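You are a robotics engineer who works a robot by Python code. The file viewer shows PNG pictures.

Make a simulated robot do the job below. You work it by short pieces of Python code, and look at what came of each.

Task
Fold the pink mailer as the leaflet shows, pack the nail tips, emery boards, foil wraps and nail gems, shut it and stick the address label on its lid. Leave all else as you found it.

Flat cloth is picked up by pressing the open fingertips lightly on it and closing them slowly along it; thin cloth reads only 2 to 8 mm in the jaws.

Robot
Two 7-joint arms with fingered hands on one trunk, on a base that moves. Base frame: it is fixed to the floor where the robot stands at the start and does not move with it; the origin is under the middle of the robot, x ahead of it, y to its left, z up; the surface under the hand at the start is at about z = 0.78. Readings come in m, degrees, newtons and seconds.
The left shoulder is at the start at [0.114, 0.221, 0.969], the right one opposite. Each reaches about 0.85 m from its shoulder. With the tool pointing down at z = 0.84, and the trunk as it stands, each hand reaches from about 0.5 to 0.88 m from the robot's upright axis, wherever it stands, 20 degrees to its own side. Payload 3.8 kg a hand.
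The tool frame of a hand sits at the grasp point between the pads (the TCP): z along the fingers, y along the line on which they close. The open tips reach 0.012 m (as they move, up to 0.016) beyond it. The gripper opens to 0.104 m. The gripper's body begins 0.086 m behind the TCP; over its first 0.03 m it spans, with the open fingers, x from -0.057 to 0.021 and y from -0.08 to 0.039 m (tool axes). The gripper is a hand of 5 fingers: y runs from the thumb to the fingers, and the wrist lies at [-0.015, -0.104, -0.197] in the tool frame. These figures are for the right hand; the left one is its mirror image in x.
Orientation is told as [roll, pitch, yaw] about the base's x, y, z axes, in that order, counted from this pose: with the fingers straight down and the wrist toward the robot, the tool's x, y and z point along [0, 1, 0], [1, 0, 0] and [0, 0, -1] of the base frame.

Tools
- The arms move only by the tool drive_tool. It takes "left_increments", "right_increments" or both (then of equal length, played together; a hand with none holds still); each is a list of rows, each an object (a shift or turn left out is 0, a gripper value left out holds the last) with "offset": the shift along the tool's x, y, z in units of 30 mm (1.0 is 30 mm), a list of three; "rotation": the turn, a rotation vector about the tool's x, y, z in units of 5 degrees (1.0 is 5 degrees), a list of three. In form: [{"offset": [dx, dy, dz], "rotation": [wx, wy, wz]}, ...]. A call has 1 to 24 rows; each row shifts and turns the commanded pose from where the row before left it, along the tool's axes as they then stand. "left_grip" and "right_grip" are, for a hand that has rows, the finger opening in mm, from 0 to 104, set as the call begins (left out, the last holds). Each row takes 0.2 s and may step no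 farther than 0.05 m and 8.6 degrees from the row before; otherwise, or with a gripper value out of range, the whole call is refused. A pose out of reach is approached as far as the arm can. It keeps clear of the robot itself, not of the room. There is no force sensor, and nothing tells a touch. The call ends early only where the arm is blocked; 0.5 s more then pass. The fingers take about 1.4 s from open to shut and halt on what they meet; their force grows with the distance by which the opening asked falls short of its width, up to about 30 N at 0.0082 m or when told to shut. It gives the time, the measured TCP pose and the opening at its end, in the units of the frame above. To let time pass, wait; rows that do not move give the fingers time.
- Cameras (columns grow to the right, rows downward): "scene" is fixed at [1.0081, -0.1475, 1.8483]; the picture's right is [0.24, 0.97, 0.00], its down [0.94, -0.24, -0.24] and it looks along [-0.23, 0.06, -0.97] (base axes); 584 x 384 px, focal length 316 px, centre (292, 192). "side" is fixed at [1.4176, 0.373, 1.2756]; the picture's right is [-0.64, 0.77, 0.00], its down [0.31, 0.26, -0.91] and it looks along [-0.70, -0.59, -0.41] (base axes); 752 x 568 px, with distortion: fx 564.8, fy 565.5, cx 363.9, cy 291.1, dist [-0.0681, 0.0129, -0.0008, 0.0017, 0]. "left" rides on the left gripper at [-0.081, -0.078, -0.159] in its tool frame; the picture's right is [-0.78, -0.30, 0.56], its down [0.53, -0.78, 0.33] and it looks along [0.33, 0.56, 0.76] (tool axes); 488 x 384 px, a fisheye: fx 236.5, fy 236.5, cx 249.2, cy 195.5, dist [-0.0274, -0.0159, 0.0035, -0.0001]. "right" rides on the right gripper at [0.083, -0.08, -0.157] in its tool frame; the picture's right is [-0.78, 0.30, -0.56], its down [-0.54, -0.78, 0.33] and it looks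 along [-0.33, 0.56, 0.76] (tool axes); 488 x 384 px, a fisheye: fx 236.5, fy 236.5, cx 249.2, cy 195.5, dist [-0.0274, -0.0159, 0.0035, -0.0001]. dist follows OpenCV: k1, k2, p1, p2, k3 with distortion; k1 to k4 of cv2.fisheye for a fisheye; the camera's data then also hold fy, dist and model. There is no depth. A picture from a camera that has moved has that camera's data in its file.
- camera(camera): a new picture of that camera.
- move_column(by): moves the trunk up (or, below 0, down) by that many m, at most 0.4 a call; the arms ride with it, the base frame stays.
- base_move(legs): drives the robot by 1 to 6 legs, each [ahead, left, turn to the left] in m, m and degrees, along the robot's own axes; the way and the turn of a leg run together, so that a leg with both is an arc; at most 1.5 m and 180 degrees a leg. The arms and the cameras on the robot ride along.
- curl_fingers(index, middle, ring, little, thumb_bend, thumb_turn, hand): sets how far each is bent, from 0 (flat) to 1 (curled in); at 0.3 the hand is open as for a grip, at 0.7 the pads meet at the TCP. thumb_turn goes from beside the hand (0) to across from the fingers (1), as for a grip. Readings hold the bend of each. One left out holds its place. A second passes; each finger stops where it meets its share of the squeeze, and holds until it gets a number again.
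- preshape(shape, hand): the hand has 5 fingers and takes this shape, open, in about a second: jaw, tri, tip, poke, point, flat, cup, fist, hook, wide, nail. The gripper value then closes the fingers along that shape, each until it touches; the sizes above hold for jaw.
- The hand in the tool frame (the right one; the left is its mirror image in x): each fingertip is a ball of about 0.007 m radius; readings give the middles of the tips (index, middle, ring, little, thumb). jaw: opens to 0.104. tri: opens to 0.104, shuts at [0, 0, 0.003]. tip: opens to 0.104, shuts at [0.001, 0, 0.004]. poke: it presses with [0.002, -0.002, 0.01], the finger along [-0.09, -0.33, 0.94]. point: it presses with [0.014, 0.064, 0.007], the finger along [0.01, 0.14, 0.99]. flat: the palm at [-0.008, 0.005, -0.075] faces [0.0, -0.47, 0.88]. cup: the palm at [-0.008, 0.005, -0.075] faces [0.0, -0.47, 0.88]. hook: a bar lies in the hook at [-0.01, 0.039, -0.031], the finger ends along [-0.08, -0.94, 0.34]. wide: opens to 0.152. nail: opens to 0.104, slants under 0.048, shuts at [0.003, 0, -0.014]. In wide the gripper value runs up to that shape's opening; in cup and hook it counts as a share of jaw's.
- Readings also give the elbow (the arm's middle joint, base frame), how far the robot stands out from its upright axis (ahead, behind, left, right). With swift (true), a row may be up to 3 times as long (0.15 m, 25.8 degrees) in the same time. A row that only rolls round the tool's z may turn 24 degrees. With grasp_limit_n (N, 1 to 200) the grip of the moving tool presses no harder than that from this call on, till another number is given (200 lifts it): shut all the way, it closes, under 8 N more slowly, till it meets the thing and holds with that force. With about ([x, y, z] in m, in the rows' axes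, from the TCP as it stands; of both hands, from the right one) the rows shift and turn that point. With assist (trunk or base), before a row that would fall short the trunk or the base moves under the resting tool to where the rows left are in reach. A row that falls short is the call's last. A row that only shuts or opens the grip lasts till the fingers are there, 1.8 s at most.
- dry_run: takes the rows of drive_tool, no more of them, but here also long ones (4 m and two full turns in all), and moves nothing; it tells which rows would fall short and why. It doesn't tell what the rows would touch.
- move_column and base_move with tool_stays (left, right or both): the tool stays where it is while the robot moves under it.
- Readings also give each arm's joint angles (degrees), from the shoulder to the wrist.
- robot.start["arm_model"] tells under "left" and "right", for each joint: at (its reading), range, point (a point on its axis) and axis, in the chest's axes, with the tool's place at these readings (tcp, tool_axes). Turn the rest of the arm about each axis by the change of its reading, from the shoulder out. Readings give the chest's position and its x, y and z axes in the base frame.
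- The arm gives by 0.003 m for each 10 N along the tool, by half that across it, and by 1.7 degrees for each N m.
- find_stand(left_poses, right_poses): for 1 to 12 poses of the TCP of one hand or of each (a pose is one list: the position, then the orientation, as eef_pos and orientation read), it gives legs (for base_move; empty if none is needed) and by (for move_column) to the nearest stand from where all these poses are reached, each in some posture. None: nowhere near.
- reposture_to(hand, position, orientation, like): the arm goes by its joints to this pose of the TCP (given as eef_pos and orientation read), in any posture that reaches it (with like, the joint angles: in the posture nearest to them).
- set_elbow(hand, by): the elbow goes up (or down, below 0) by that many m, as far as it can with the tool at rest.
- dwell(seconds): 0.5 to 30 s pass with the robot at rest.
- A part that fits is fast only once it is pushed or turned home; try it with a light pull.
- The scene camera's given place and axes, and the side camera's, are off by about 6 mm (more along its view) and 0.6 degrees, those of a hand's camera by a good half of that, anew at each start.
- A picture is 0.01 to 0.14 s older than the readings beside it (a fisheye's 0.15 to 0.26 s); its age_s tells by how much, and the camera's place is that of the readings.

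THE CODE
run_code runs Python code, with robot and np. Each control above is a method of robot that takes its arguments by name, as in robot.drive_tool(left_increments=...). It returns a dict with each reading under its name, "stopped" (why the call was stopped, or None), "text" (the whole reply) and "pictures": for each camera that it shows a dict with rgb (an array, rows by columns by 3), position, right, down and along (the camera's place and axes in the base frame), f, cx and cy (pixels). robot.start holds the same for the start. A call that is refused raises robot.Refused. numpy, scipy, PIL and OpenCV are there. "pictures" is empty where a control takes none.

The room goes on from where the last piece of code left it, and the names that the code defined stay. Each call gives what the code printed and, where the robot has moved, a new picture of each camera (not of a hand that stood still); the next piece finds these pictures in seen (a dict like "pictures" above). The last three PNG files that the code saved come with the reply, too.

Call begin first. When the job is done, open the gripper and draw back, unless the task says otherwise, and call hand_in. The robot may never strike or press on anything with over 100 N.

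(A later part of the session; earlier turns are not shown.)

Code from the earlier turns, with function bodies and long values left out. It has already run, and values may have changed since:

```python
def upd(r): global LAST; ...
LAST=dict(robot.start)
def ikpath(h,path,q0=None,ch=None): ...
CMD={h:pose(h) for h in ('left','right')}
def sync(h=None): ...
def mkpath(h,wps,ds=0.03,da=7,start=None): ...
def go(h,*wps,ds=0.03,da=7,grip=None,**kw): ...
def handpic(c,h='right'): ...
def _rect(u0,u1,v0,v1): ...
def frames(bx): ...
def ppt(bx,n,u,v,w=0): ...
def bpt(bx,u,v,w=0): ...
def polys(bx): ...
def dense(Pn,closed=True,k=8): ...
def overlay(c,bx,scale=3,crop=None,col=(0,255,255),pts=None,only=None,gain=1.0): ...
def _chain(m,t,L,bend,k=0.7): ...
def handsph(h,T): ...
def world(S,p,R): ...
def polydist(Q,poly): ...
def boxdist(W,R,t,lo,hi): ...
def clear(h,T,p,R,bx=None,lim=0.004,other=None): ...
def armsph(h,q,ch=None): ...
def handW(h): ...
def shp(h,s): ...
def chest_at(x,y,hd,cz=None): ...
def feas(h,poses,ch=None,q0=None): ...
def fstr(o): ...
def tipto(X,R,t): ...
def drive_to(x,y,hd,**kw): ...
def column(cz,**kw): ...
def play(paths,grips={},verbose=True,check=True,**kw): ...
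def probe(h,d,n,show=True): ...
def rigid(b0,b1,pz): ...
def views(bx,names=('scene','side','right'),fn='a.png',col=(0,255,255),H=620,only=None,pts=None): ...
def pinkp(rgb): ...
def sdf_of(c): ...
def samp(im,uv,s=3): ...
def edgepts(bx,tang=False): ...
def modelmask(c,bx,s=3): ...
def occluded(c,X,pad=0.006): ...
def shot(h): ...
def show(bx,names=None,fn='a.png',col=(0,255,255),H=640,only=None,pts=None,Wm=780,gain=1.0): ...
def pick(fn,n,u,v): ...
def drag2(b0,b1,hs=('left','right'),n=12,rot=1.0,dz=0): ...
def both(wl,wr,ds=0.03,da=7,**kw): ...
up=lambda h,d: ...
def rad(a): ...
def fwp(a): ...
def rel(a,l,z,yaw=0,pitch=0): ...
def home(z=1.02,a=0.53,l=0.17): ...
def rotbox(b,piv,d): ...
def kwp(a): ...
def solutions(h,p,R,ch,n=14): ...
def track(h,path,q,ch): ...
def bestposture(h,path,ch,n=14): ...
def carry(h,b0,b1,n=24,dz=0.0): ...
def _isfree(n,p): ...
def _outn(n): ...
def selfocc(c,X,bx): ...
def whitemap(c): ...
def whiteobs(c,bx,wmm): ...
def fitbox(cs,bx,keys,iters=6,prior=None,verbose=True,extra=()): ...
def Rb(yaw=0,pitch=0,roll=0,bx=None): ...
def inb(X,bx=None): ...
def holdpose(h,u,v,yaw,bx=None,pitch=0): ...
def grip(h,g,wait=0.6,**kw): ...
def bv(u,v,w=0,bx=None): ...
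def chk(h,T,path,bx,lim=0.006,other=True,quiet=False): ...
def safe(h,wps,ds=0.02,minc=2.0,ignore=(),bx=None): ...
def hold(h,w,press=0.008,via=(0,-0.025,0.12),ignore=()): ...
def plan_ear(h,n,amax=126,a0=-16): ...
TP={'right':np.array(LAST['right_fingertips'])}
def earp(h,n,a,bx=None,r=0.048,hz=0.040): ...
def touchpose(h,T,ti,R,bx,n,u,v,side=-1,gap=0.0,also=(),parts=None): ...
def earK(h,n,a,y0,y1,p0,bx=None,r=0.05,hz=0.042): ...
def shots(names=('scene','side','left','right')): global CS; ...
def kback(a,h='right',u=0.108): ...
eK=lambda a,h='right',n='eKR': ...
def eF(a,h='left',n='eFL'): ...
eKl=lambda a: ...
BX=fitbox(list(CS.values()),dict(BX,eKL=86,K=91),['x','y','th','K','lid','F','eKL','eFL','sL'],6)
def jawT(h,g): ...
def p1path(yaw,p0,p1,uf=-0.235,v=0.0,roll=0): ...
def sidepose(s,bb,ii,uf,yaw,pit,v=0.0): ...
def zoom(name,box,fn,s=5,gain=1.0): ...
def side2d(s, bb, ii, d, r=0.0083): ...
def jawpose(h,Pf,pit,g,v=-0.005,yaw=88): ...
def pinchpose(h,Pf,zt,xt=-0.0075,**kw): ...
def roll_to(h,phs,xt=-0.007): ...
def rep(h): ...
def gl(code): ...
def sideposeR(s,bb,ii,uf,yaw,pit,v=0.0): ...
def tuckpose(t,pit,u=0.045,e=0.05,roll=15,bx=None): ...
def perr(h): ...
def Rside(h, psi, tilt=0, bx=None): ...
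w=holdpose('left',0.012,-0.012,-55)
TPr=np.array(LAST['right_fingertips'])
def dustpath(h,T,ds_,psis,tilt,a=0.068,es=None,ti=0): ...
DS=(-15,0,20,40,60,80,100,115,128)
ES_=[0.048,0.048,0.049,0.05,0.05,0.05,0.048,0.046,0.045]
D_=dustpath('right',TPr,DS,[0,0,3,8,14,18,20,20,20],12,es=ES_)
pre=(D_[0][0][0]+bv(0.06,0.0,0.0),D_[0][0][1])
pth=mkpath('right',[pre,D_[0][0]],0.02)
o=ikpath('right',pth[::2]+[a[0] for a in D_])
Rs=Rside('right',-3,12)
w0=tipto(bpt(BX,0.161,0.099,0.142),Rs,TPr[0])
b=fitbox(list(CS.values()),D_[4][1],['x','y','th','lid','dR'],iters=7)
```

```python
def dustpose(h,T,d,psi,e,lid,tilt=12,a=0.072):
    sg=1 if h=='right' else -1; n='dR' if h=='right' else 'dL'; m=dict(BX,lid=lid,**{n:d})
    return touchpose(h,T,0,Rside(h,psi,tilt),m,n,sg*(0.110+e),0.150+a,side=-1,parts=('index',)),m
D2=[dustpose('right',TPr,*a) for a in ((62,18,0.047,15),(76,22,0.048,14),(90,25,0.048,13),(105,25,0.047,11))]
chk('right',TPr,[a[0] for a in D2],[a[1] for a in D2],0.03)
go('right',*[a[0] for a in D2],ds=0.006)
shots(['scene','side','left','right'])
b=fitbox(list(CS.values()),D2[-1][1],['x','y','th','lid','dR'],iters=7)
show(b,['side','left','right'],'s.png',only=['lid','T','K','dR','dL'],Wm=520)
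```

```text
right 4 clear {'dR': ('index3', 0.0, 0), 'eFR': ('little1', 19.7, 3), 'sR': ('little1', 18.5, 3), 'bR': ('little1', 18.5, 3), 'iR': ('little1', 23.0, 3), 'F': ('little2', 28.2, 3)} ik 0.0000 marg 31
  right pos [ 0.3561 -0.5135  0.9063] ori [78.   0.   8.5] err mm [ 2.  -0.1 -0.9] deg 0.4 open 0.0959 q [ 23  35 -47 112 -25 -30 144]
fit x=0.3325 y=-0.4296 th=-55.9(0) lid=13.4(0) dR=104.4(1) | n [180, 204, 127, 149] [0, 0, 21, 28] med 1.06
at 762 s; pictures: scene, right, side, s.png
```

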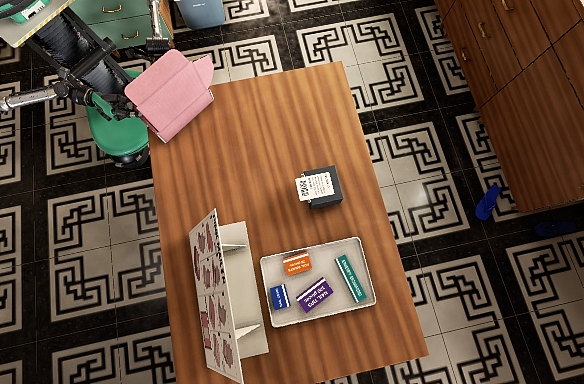

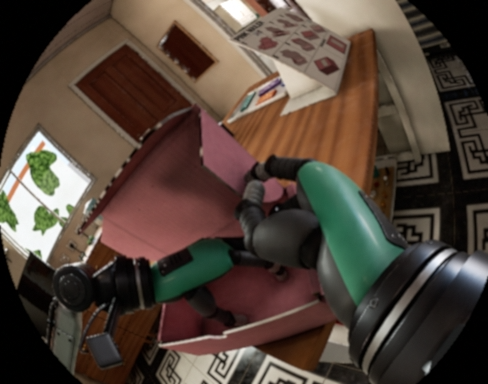

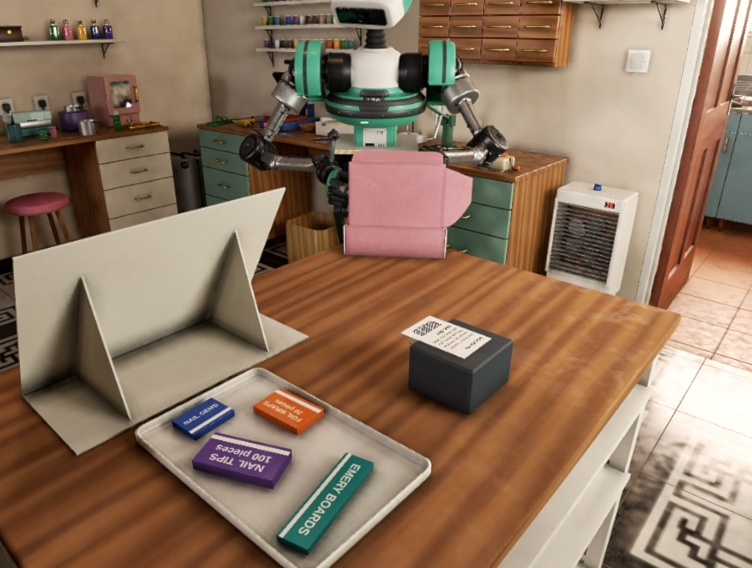

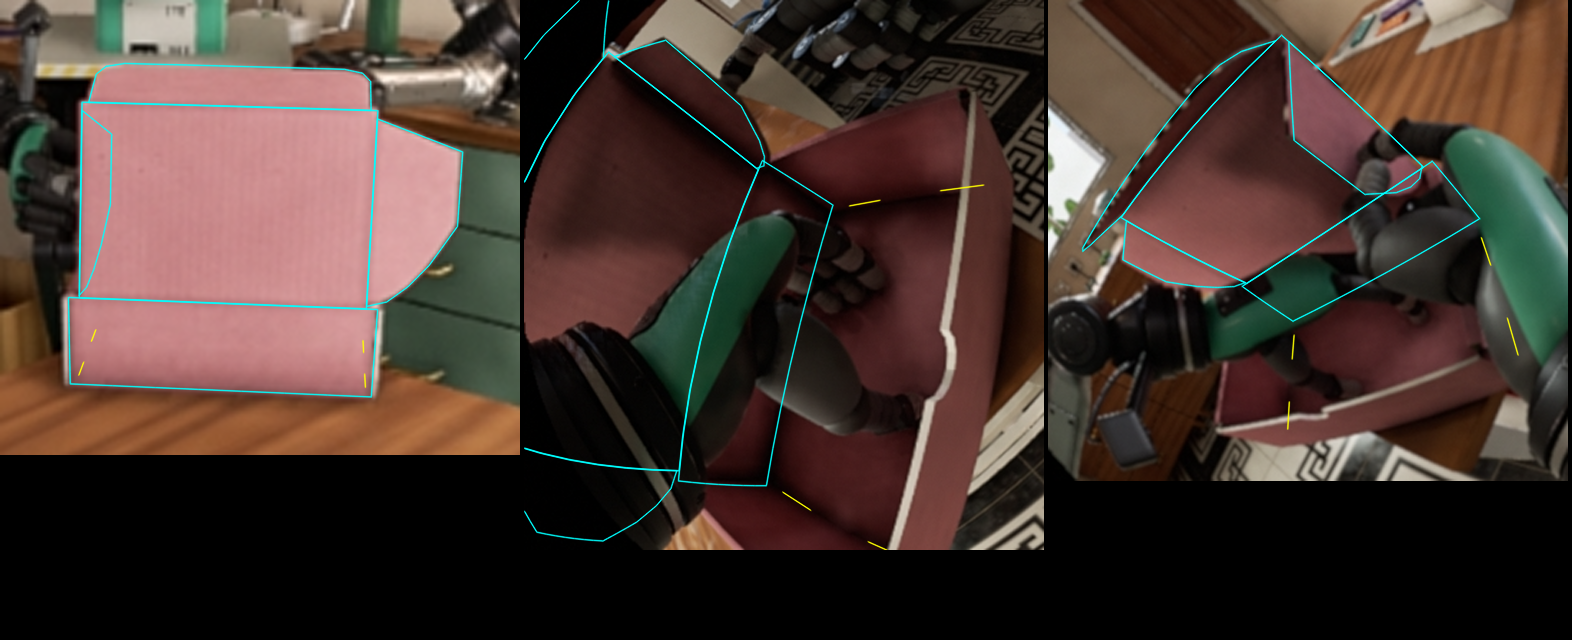

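```python
D3=[dustpose('right',TPr,*a) for a in ((118,28,0.047,11),(130,30,0.047,10))]
chk('right',TPr,[a[0] for a in D3],[a[1] for a in D3],0.03)
go('right',*[a[0] for a in D3],ds=0.005)
shots(['scene','side','left','right'])
b=fitbox(list(CS.values()),D3[-1][1],['x','y','th','lid','dR'],iters=7)
show(b,['left','right'],'s0.png',only=['lid','T','K','dR','dL'])
upd(robot.dwell(seconds=0.5))
back=[D3[0][0],D2[3][0],D2[2][0],(D2[2][0][0]+bv(0.035,-0.01,0),D2[2][0][1])]
go('right',*back,ds=0.008)
upd(robot.dwell(seconds=1))
shots(['scene','side','left','right'])
b=fitbox(list(CS.values()),dict(b,dR=88),['x','y','th','lid','dR','T'],iters=7)
show(b,['side','left','right'],'s.png',only=['lid','T','K','dR','dL'],Wm=520)
```

```text
right 2 clear {'F': ('palm', 21.2, 1), 'eFR': ('little1', 17.1, 0), 'sR': ('little1', 15.5, 0), 'bR': ('little1', 15.4, 0), 'iR': ('little1', 16.4, 0), 'dR': ('index3', 0.0, 0)} ik 0.0000 marg 33
  right pos [ 0.3482 -0.4879  0.9086] ori [78.1  0.   3.6] err mm [-0.3 -0.3 -0.1] deg 0.4 open 0.0959 q [ 23  27 -48 109 -30 -37 143]
fit x=0.3318 y=-0.4282 th=-56.0(0) lid=9.7(0) dR=129.3(1) | n [181, 205, 130, 139] [0, 0, 29, 26] med 1.18
  right pos [ 0.3706 -0.5586  0.9054] ori [78.3  0.1  8.7] err mm [0.6 1.3 0.2] deg 0.4 open 0.0003 q [ 17  43 -42 116 -25 -26 148]
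fit x=0.3321 y=-0.4290 th=-55.9(0) lid=10.2(0) dR=91.8(1) T=67.2(1) | n [200, 206, 127, 170] [0, 0, 22, 34] med 1.00
at 769 s; pictures: scene, right, side, s0.png, s.png
```

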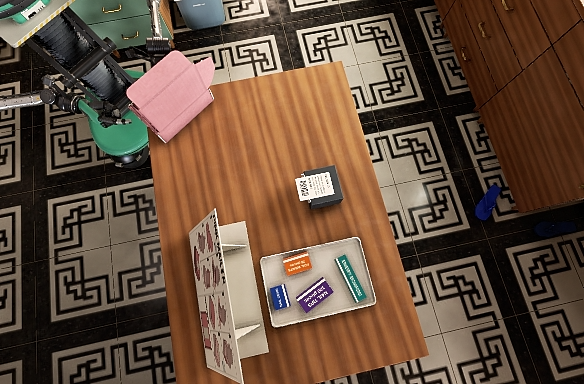

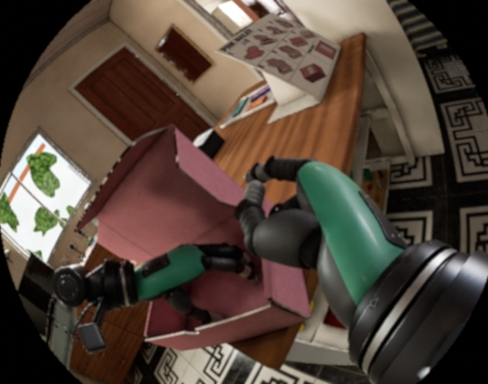

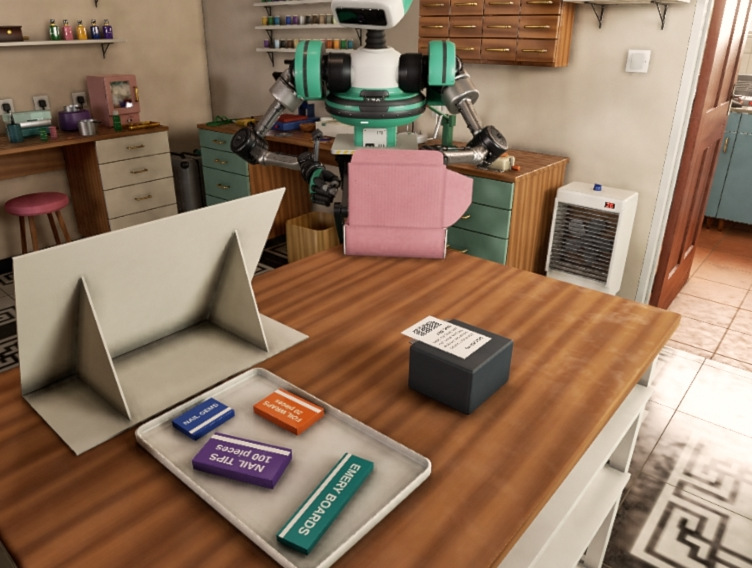

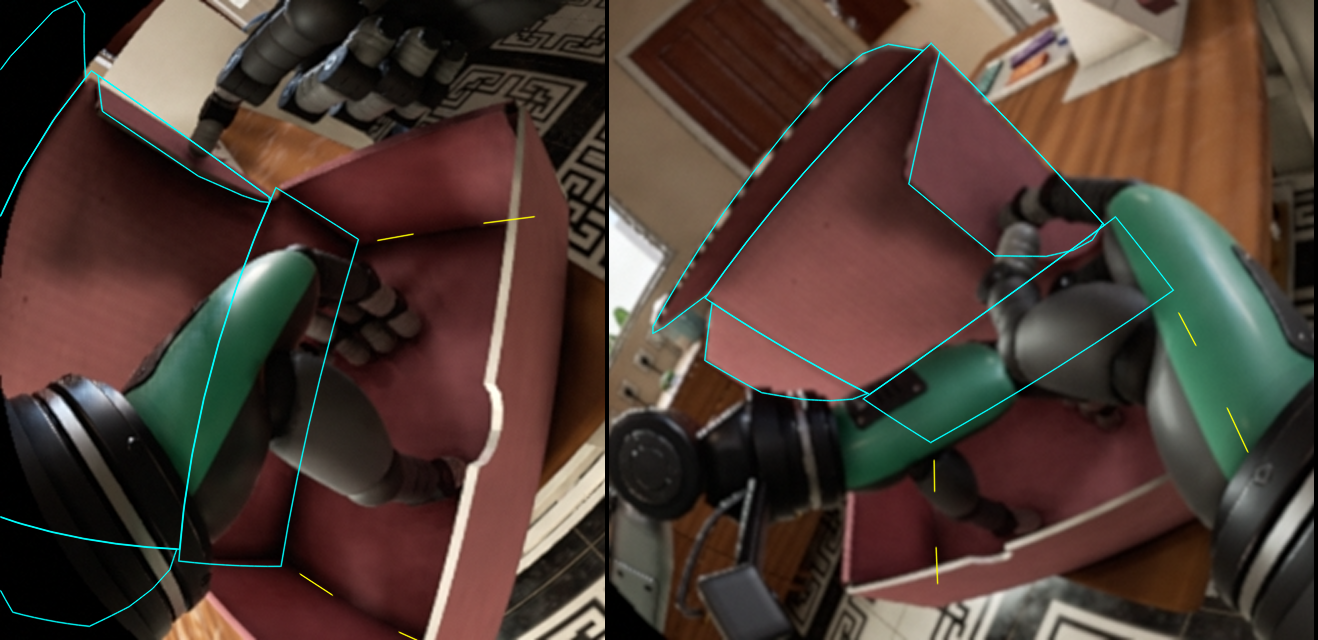

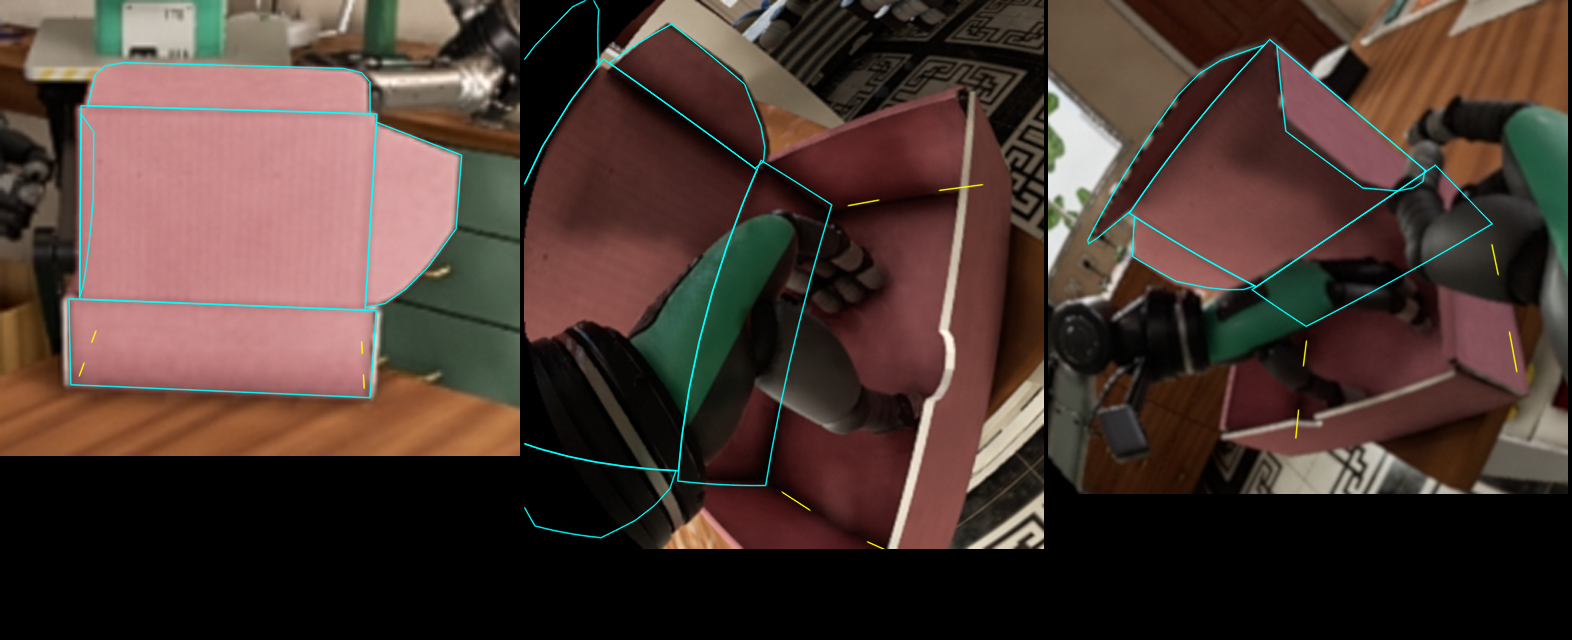

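```python
BX.update(x=0.3321,y=-0.429,th=-55.9,lid=10.2,dR=92,T=67)
go('left',up('left',0.02),ds=0.006)
Rl=CMD['left'][1]
safe('left',[(CMD['left'][0]+bv(0,-0.005,0.075),Rl),(CMD['left'][0]+bv(0,-0.07,0.09),Rl),(bpt(BX,-0.14,-0.10,0.13),Rb(-50,-10)),(bpt(BX,-0.22,-0.07,0.14),Rb(-40,-15))],ds=0.025)
safe('right',[(CMD['right'][0]+bv(0.05,-0.03,0.01),CMD['right'][1])],ds=0.02)
upd(robot.preshape(shape='jaw',hand='right')); grip('right',68,wait=0.8)
w=holdpose('right',-0.012,-0.012,55)
wps=[(bpt(BX,0.17,-0.11,0.15),Rb(45,-15,20)),(w[0]+bv(0.04,-0.08,0.11),w[1])]
pth=mkpath('right',wps,0.025); chk('right',LAST['right_fingertips'],pth,BX,0.02)
o=ikpath('right',pth[::2]); print([np.round(np.degrees(q)).astype(int).tolist() for q,_,_ in o])
```

```text
left pos [ 0.3283 -0.4451  0.8037] ori [  0.1  -0.8 -21. ] err mm [-0.6  0.8 -0.6] deg 0.1 open 0.0672 q [ 47  28 -45  85  61 -63 -24]
left 18 clear {} ik 0.0000 marg 29
  left pos [ 0.1508 -0.2871  0.9203] ori [ -0.2 -14.8  -5.7] err mm [ 0.  -1.  -0.7] deg 0.3 open 0.0679 q [ 14  70  -8 107  95 -49 -32]
right 3 clear {} ik 0.0000 marg 19
  right pos [ 0.3722 -0.6174  0.9162] ori [78.   0.2  8.7] err mm [-0.9  0.7  1. ] deg 0.3 open 0.0003 q [  3  50 -30 124 -24 -22 148]
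right opening 0.0678 [[0.0058, 0.0413, 0.0037], [-0.0114, 0.0413, 0.0038], [-0.0265, 0.0424, -0.0001], [-0.0419, 0.0435, -0.0128], [-0.0004, -0.0426, 0.0031]]
right 18 clear {} ik 0.0267 marg 3
[[1, 50, -25, 124, -6, -17, 125], [10, 59, -32, 124, 7, -12, 111], [30, 69, -50, 123, 19, -8, 99], [73, 74, -92, 122, 39, -3, 79], [118, 66, -136, 121, 45, 3, 75], [129, 59, -144, 120, -11, 6, 127], [131, 49, -144, 119, -46, 6, 162], [132, 32, -144, 113, -45, 5, 169], [134, 15, -144, 105, -38, 6, 169]]
at 779 s; pictures: scene, right, left, side
```

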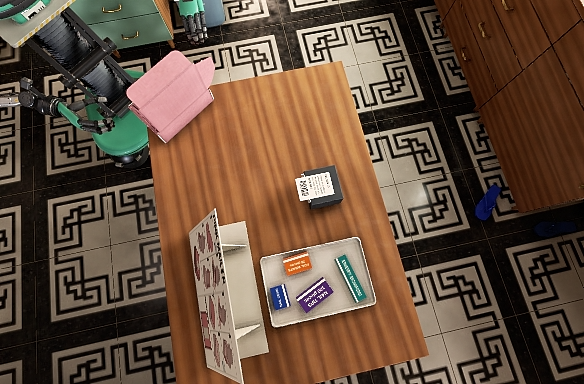

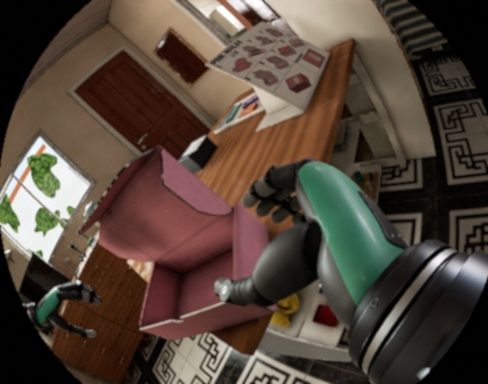

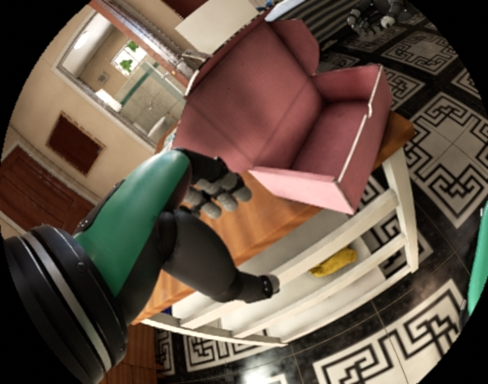

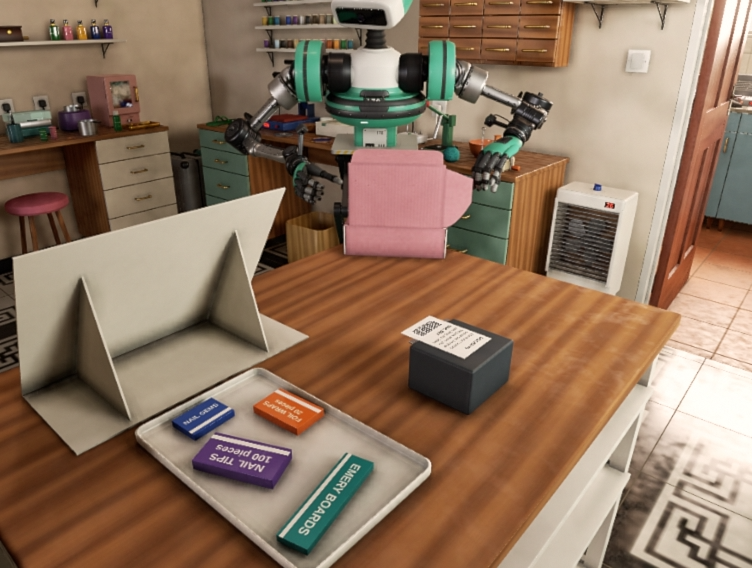

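```python
for wps in ([(bpt(BX,0.17,-0.07,0.15),Rside('right',25,50)),(bpt(BX,0.10,-0.10,0.14),Rb(15,0,10)),(w[0]+bv(0.02,-0.08,0.115),w[1])],
            [(bpt(BX,0.17,-0.07,0.15),Rside('right',35,60)),(bpt(BX,0.08,-0.10,0.14),Rb(0,5,10)),(w[0]+bv(0.02,-0.08,0.115),w[1])]):
    pth=mkpath('right',wps,0.025); chk('right',LAST['right_fingertips'],pth,BX,0.02)
    o=ikpath('right',pth[::2]); print([np.round(np.degrees(q)).astype(int).tolist() for q,_,_ in o])
```

```text
right 20 clear {} ik 0.0000 marg 12
[[3, 49, -26, 127, -5, -28, 125], [13, 51, -30, 131, 8, -45, 112], [23, 47, -34, 132, 16, -63, 102], [32, 45, -39, 131, 21, -73, 92], [39, 44, -44, 129, 26, -75, 82], [47, 42, -51, 126, 32, -77, 73], [56, 40, -57, 123, 37, -79, 65], [62, 37, -64, 119, 42, -77, 55], [67, 33, -68, 113, 47, -71, 43], [71, 28, -71, 107, 53, -67, 29]]
right 22 clear {} ik 0.0000 marg 11
[[3, 48, -26, 128, -5, -30, 126], [12, 46, -30, 133, 5, -52, 112], [23, 40, -34, 133, 8, -75, 102], [35, 33, -41, 129, 9, -95, 97], [42, 32, -47, 126, 17, -95, 89], [52, 32, -55, 122, 26, -95, 83], [63, 29, -64, 116, 37, -92, 77], [69, 31, -70, 115, 41, -83, 68], [72, 31, -73, 112, 45, -76, 58], [74, 29, -75, 109, 50, -69, 45], [76, 27, -77, 105, 55, -64, 31]]
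at 779 s; pictures: none, as the robot has not moved
```

```python
safe('right',[(bpt(BX,0.17,-0.05,0.15),Rside('right',25,50)),(bpt(BX,0.10,-0.08,0.14),Rb(15,0,10)),(w[0]+bv(0.02,-0.07,0.115),w[1])],ds=0.025)
drive_to(-0.194,-0.660,31.5,tool_stays='both'); sync()
print(LAST['left_joint angles'],LAST['right_joint angles'])
shots(['scene','side','left','right'])
b=fitbox(list(CS.values()),BX,['x','y','th','F','K','lid','dR','T'],iters=7)
show(b,['left','right'],'s.png',only=['lid','T','K','dR','dL','F','base'])
```

```text
right 20 clear {} ik 0.0000 marg 15
  right pos [ 0.2681 -0.4793  0.9084] ori [ 0.   0.  89.1] err mm [-0.6  2.3 -0. ] deg 0.4 open 0.0678 q [ 72  24 -72 100  57 -65  20]
base [-0.1933, -0.6616, 31.7] None
[27.8, 53.4, -26.4, 124.4, 53.6, -56.0, 8.8] [68.0, 51.3, -65.5, 110.0, 76.3, -59.9, -4.0]
fit x=0.3318 y=-0.4265 th=-56.3(0) F=86.8(0) K=89.1(1) lid=3.5(2) dR=96.0(2) T=69.4(1) | n [209, 207, 191, 192] [0, 0, 29, 24] med 1.09
at 790 s; pictures: scene, right, side, s.png
```

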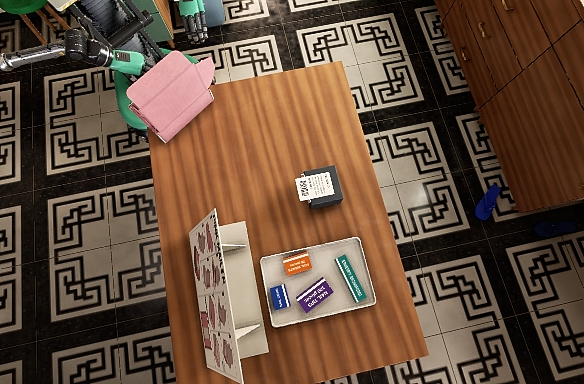

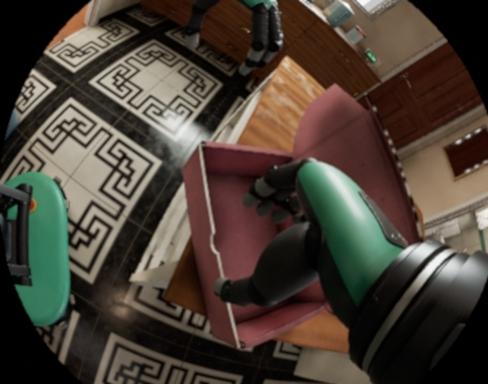

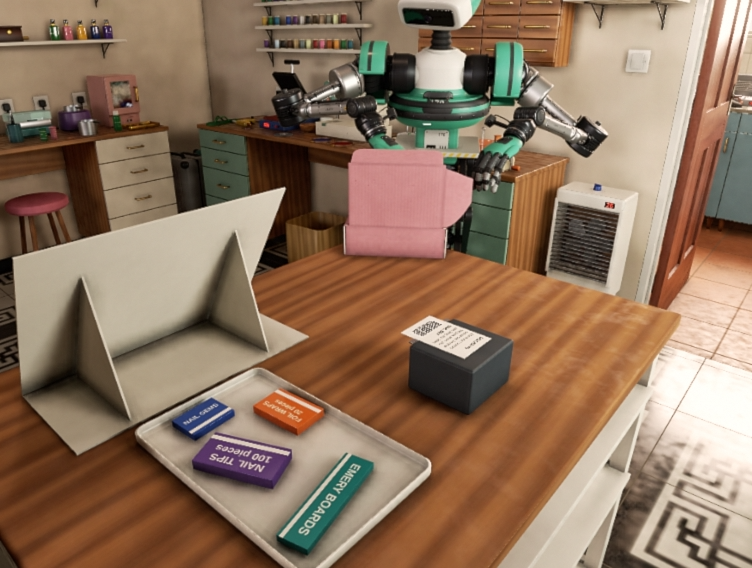

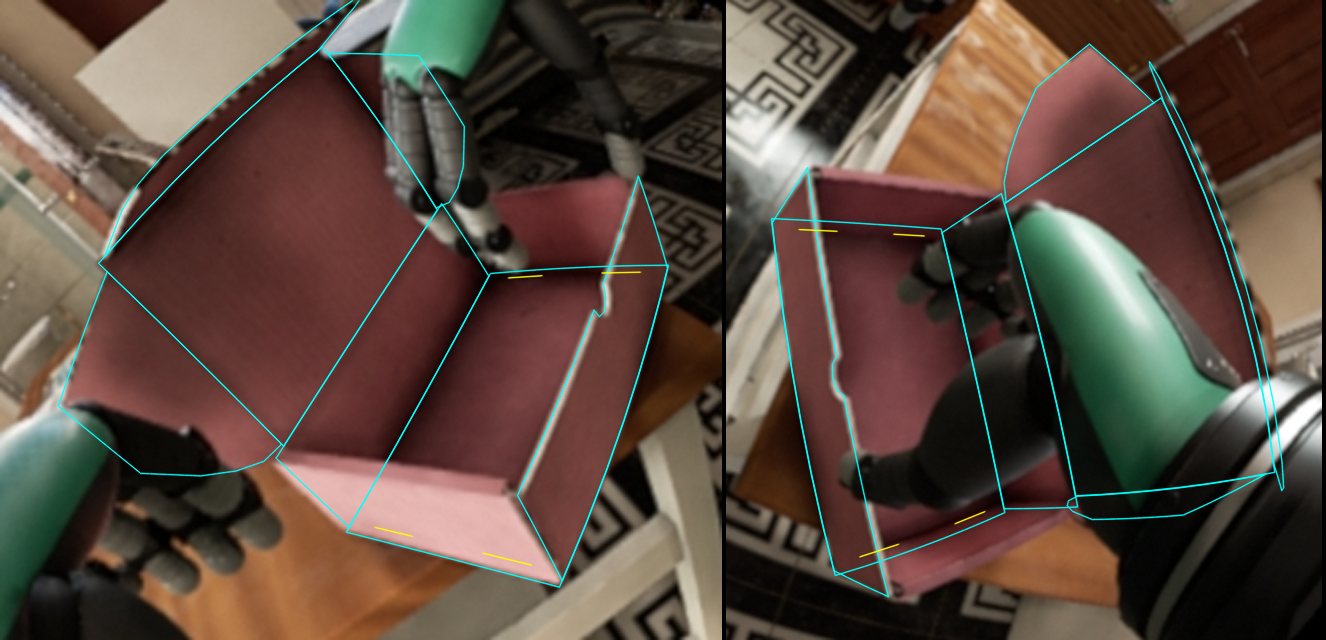

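```python
BX.update(x=0.3315,y=-0.4275,th=-56.1,K=87,lid=6.5,dR=93,T=68,F=87)
w=holdpose('right',-0.012,-0.012,55)
safe('right',[(w[0]+bv(0,-0.055,0.10),w[1]),(w[0]+bv(0,-0.008,0.078),w[1]),(w[0]+[0,0,0.008],w[1])],ds=0.015)
go('right',(w[0]-[0,0,0.009],w[1]),ds=0.006)
upd(robot.preshape(shape='point',hand='left')); upd(robot.dwell(seconds=1.0))
TPl=np.array(LAST['left_fingertips']); print(TPl)
DL=[dustpose('left',TPl,*a,a=0.070) if False else dustpose('left',TPl,*a) for a in ((0,0,0.049,7),(15,3,0.049,9),(32,8,0.049,12),(48,14,0.048,14),(62,18,0.047,14),(76,22,0.048,13),(90,25,0.048,12),(105,25,0.047,10))]
Rs=Rside('left',-3,12)
w0=tipto(bpt(BX,-0.161,0.097,0.144),Rs,TPl[0])
pth=mkpath('left',[(w0[0]+bv(-0.06,0,0),Rs),w0],0.02); chk('left',TPl,pth,BX,0.02)
chk('left',TPl,[a[0] for a in DL],[a[1] for a in DL],0.03)
o=ikpath('left',pth[::2]+[a[0] for a in DL]); print([np.round(np.degrees(q)).astype(int).tolist() for q,_,_ in o])
```

```text
right 11 clear {} ik 0.0000 marg 36
  right pos [ 0.3129 -0.4239  0.801 ] ori [ 0.3 -0.5 89. ] err mm [-1.9  0.3 -0.4] deg 0.3 open 0.0678 q [ 62  36 -69  85  73 -51 -17]
  right pos [ 0.3146 -0.4222  0.7944] ori [ 0.  -0.6 88.9] err mm [-0.2  2.  10. ] deg 0.2 open 0.0671 q [ 63  36 -70  83  74 -49 -18]
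[[-0.014   0.0634  0.    ]
 [ 0.0103 -0.0069 -0.0573]
 [ 0.0243 -0.0091 -0.0631]
 [ 0.0365 -0.0094 -0.0678]
 [-0.0178  0.0314 -0.0272]]
left 15 clear {'dL': ('thumb3', 8.8, 14)} ik 0.0000 marg 24
left 8 clear {'dL': ('index2', -0.0, 0), 'F': ('little2', 26.2, 7), 'eFL': ('little1', 20.2, 7), 'sL': ('little1', 18.3, 7), 'bL': ('little1', 18.3, 7), 'iL': ('little1', 22.5, 7)} ik 0.0000 marg 29
[[28, 53, -26, 120, 59, -53, 9], [28, 51, -24, 113, 70, -50, 8], [27, 47, -21, 105, 81, -49, 6], [27, 42, -18, 97, 89, -49, 5], [27, 36, -15, 89, 95, -51, 5], [27, 29, -10, 82, 99, -53, 7], [28, 24, -9, 79, 98, -52, 10], [28, 21, -11, 81, 93, -49, 13], [23, 21, -11, 88, 89, -45, 18], [18, 22, -11, 95, 84, -40, 23], [12, 23, -13, 103, 75, -33, 32], [7, 21, -14, 109, 57, -28, 46], [4, 16, -14, 111, 44, -27, 54], [2, 10, -15, 113, 31, -27, 61], [0, 5, -17, 114, 19, -26, 67], [2, 6, -19, 113, 15, -26, 72]]
at 796 s; pictures: scene, right, left, side
```

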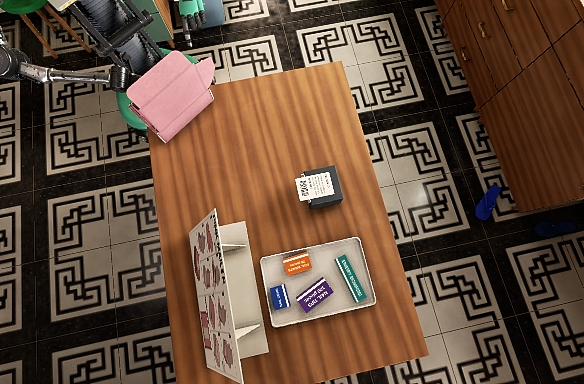

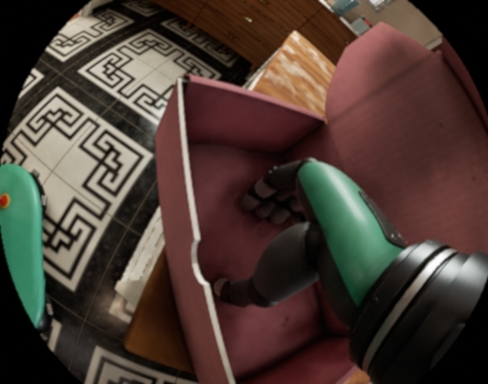

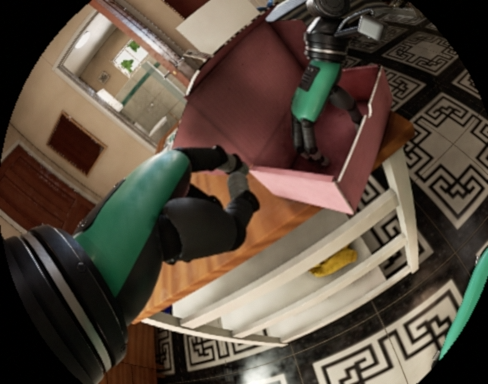

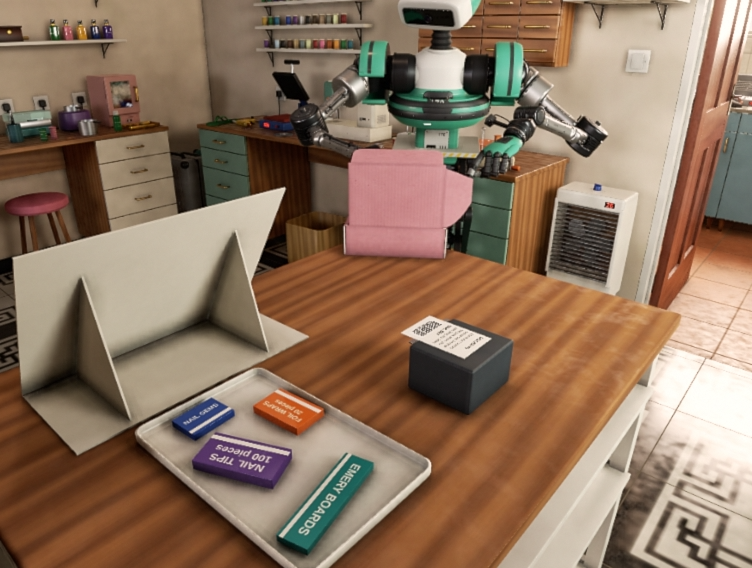

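```python
play({'left':pth})
shots(['side','left']); show(BX,['side','left'],'s0.png',only=['lid','T','K','dR','dL'])
go('left',*[a[0] for a in DL],ds=0.006)
shots(['scene','side','left','right'])
b=fitbox(list(CS.values()),DL[-1][1],['x','y','th','lid','dL'],iters=7)
show(b,['side','left','right'],'s.png',only=['lid','T','K','dR','dL'],Wm=520)
```

```text
left pos [ 0.267  -0.2697  0.9124] ori [-78.1  -0.2  30.9] err mm [0.7 0.1 1.1] deg 0.2 open 0.0959 q [ 29  25 -17  81  99 -45  12]
  left pos [ 0.2566 -0.379   0.906 ] ori [-78.3  -0.1  58.9] err mm [-0.7  0.3 -0.9] deg 0.3 open 0.0961 q [  2   7 -20 113  13 -25  76]
fit x=0.3318 y=-0.4270 th=-56.4(0) lid=12.9(0) dL=104.5(1) | n [226, 247, 141, 126] [0, 0, 24, 23] med 1.15
at 807 s; pictures: scene, right, left, side, s0.png, s.png
```

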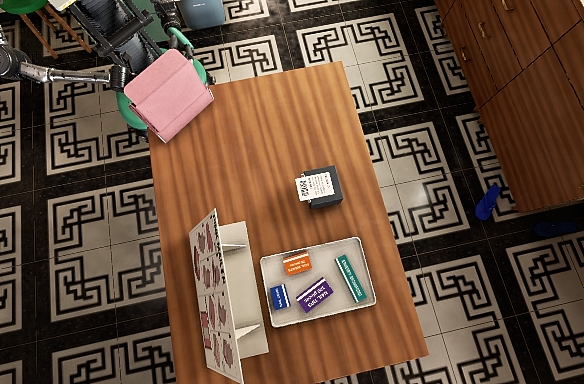

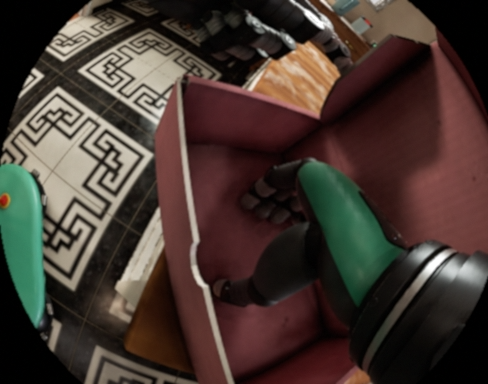

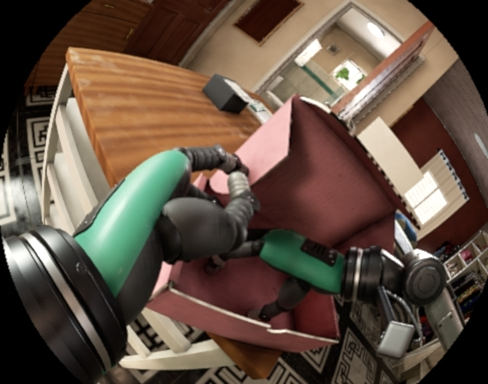

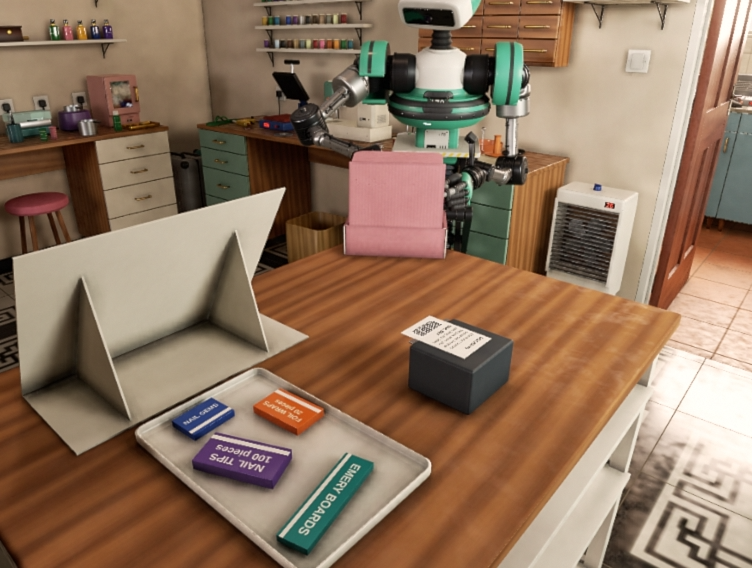

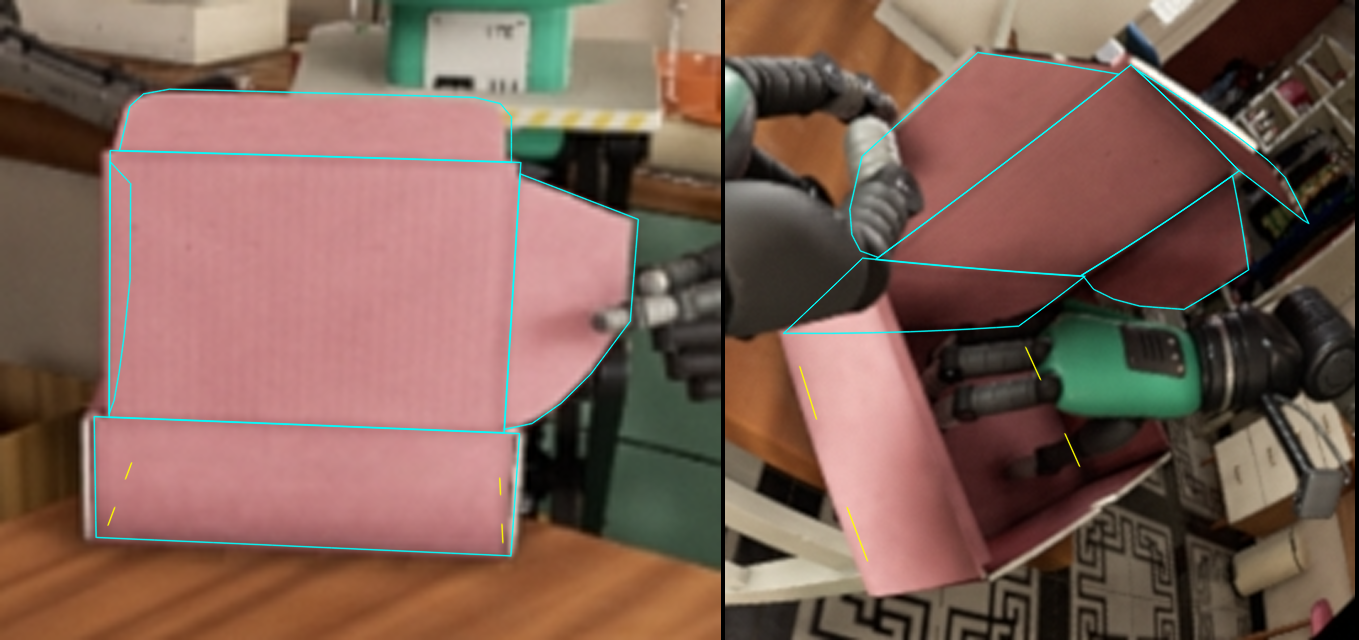

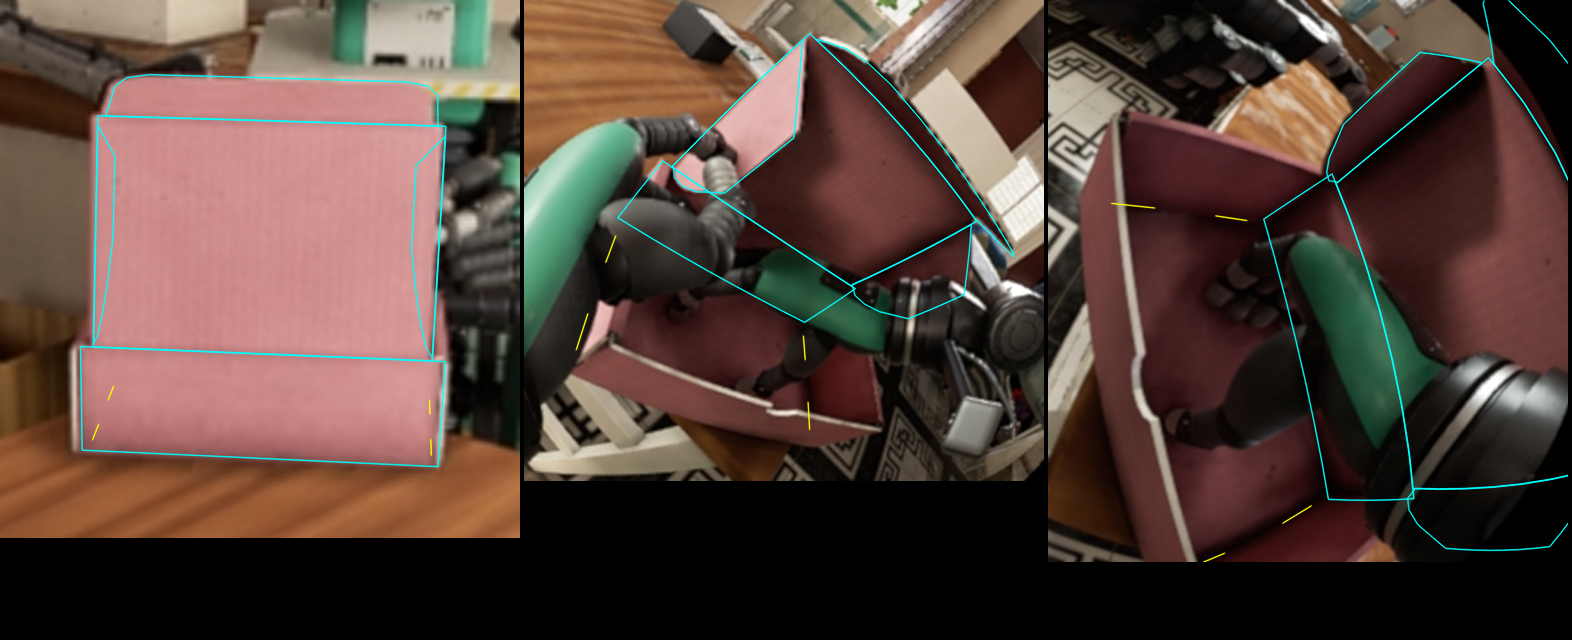

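```python
D3=[dustpose('left',TPl,*a) for a in ((117,28,0.047,10),(127.5,30,0.047,9))]
chk('left',TPl,[a[0] for a in D3],[a[1] for a in D3],0.03)
go('left',*[a[0] for a in D3],ds=0.005)
shots(['scene','side','left','right'])
b=fitbox(list(CS.values()),D3[-1][1],['x','y','th','lid','dL'],iters=7)
upd(robot.dwell(seconds=0.5))
go('left',D3[0][0],DL[-1][0],DL[-2][0],(DL[-2][0][0]+bv(-0.035,-0.01,0),DL[-2][0][1]),ds=0.008)
upd(robot.dwell(seconds=1))
shots(['scene','side','left','right'])
b=fitbox(list(CS.values()),dict(b,dL=88),['x','y','th','lid','dL','dR','T'],iters=7)
show(b,['side','left','right'],'s.png',only=['lid','T','K','dR','dL'],Wm=520)
```

```text
left 2 clear {'F': ('palm', 21.2, 1), 'eFL': ('little1', 17.4, 0), 'sL': ('little1', 16.0, 0), 'bL': ('little1', 16.0, 0), 'iL': ('little1', 16.8, 0), 'dL': ('index3', 0.0, 0)} ik 0.0000 marg 24
  left pos [ 0.276  -0.3929  0.9084] ori [-78.2  -0.1  64. ] err mm [-1.3  0.5 -0. ] deg 0.2 open 0.0961 q [  3   1 -23 111  -6 -26  88]
fit x=0.3321 y=-0.4272 th=-55.8(0) lid=7.5(0) dL=118.1(1) | n [219, 246, 135, 117] [0, 0, 20, 23] med 1.22
  left pos [ 0.2207 -0.3489  0.9043] ori [-78.2   0.   58.9] err mm [ 0.5 -1.9 -0.5] deg 0.2 open 0.0959 q [  1  21 -20 117  12 -22  89]
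fit x=0.3321 y=-0.4264 th=-56.8(0) lid=7.4(0) dL=85.0(1) dR=76.0(1) T=67.8(0) | n [210, 230, 164, 127] [0, 0, 24, 24] med 1.08
at 814 s; pictures: scene, left, side, s.png
```

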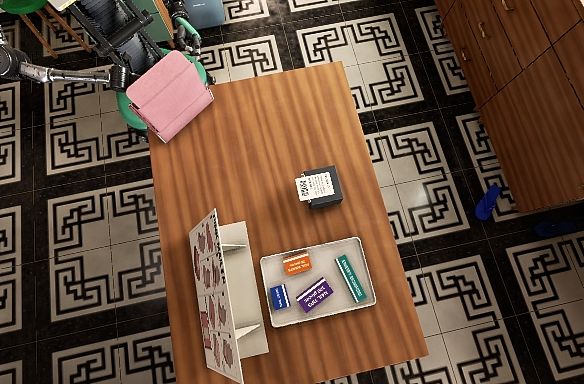

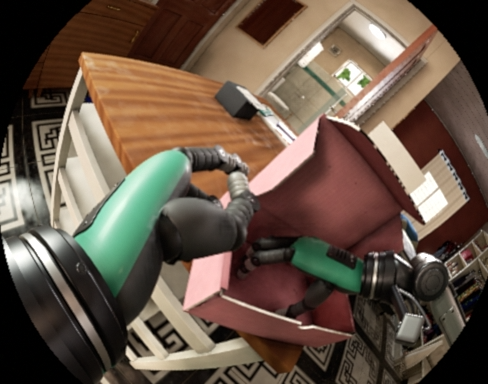

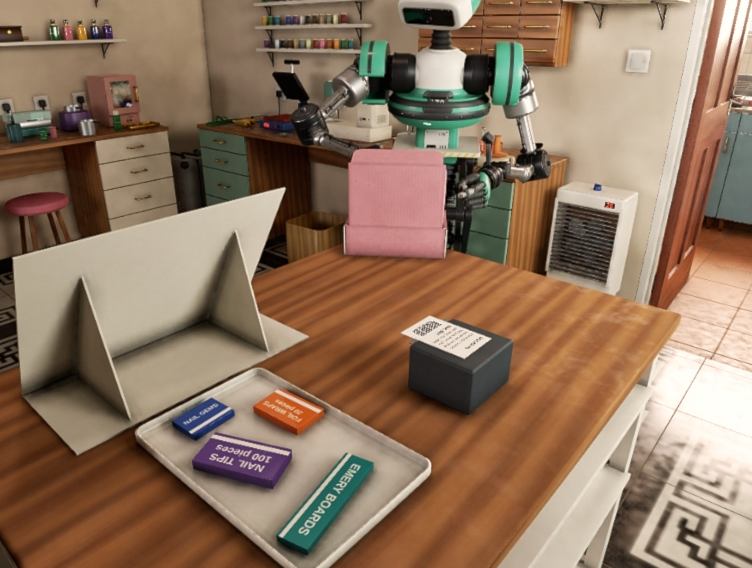

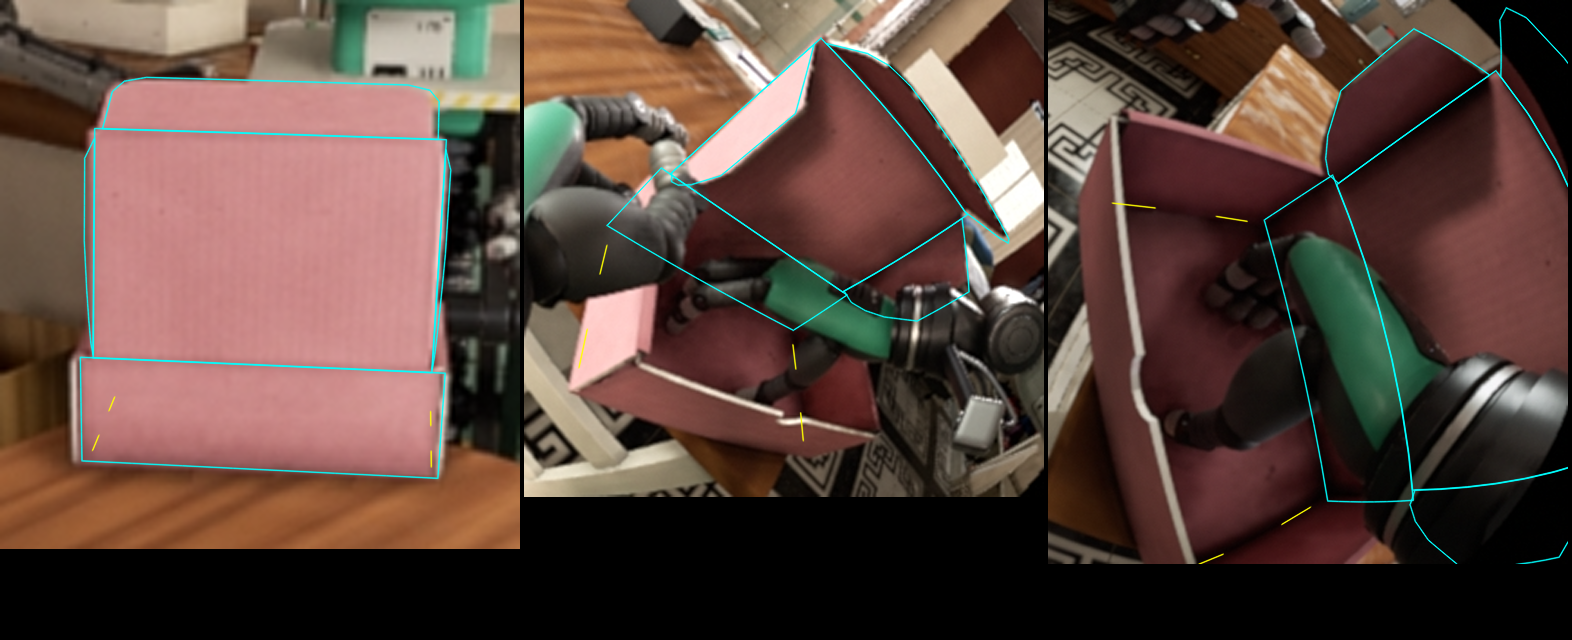

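```python
D4=[dustpose('left',TPl,*a) for a in ((88,25,0.047,7.5),(105,25,0.047,7.5),(118,28,0.047,7.5),(131,30,0.046,7))]
chk('left',TPl,[a[0] for a in D4],[a[1] for a in D4],0.02)
go('left',*[a[0] for a in D4],ds=0.006)
shots(['scene','side','left','right'])
b=fitbox(list(CS.values()),D4[-1][1],['x','y','th','lid','dL'],iters=7)
show(b,['left','right'],'s0.png',only=['lid','T','K','dR','dL'])
go('left',D4[2][0],D4[1][0],D4[0][0],(D4[0][0][0]+bv(-0.035,-0.01,0),D4[0][0][1]),ds=0.008)
upd(robot.dwell(seconds=1))
shots(['scene','side','left','right'])
b=fitbox(list(CS.values()),dict(b,dL=88),['x','y','th','lid','dL','T'],iters=7)
show(b,['side','left','right'],'s.png',only=['lid','T','K','dR','dL'],Wm=520)
```

```text
left 4 clear {'dL': ('index3', -0.0, 0), 'eFL': ('little1', 19.8, 2), 'sL': ('little1', 18.3, 2), 'bL': ('little1', 18.3, 2), 'iL': ('little1', 18.8, 2)} ik 0.0000 marg 26
  left pos [ 0.2811 -0.3907  0.9104] ori [-78.1  -0.2  64.2] err mm [-1.   1.7  0.2] deg 0.4 open 0.0 q [  4   2 -24 110  -9 -26  92]
fit x=0.3321 y=-0.4273 th=-55.7(0) lid=6.0(0) dL=120.8(1) | n [219, 244, 138, 125] [0, 0, 22, 22] med 1.21
  left pos [ 0.2244 -0.3428  0.9077] ori [-78.2  -0.1  58.9] err mm [-0.3 -0.7 -1.6] deg 0.2 open 0.0 q [  2  23 -21 117  10 -23  92]
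fit x=0.3309 y=-0.4262 th=-56.3(0) lid=6.5(0) dL=93.3(1) T=68.7(0) | n [222, 242, 164, 127] [0, 0, 23, 24] med 1.20
at 822 s; pictures: scene, left, side, s0.png, s.png
```

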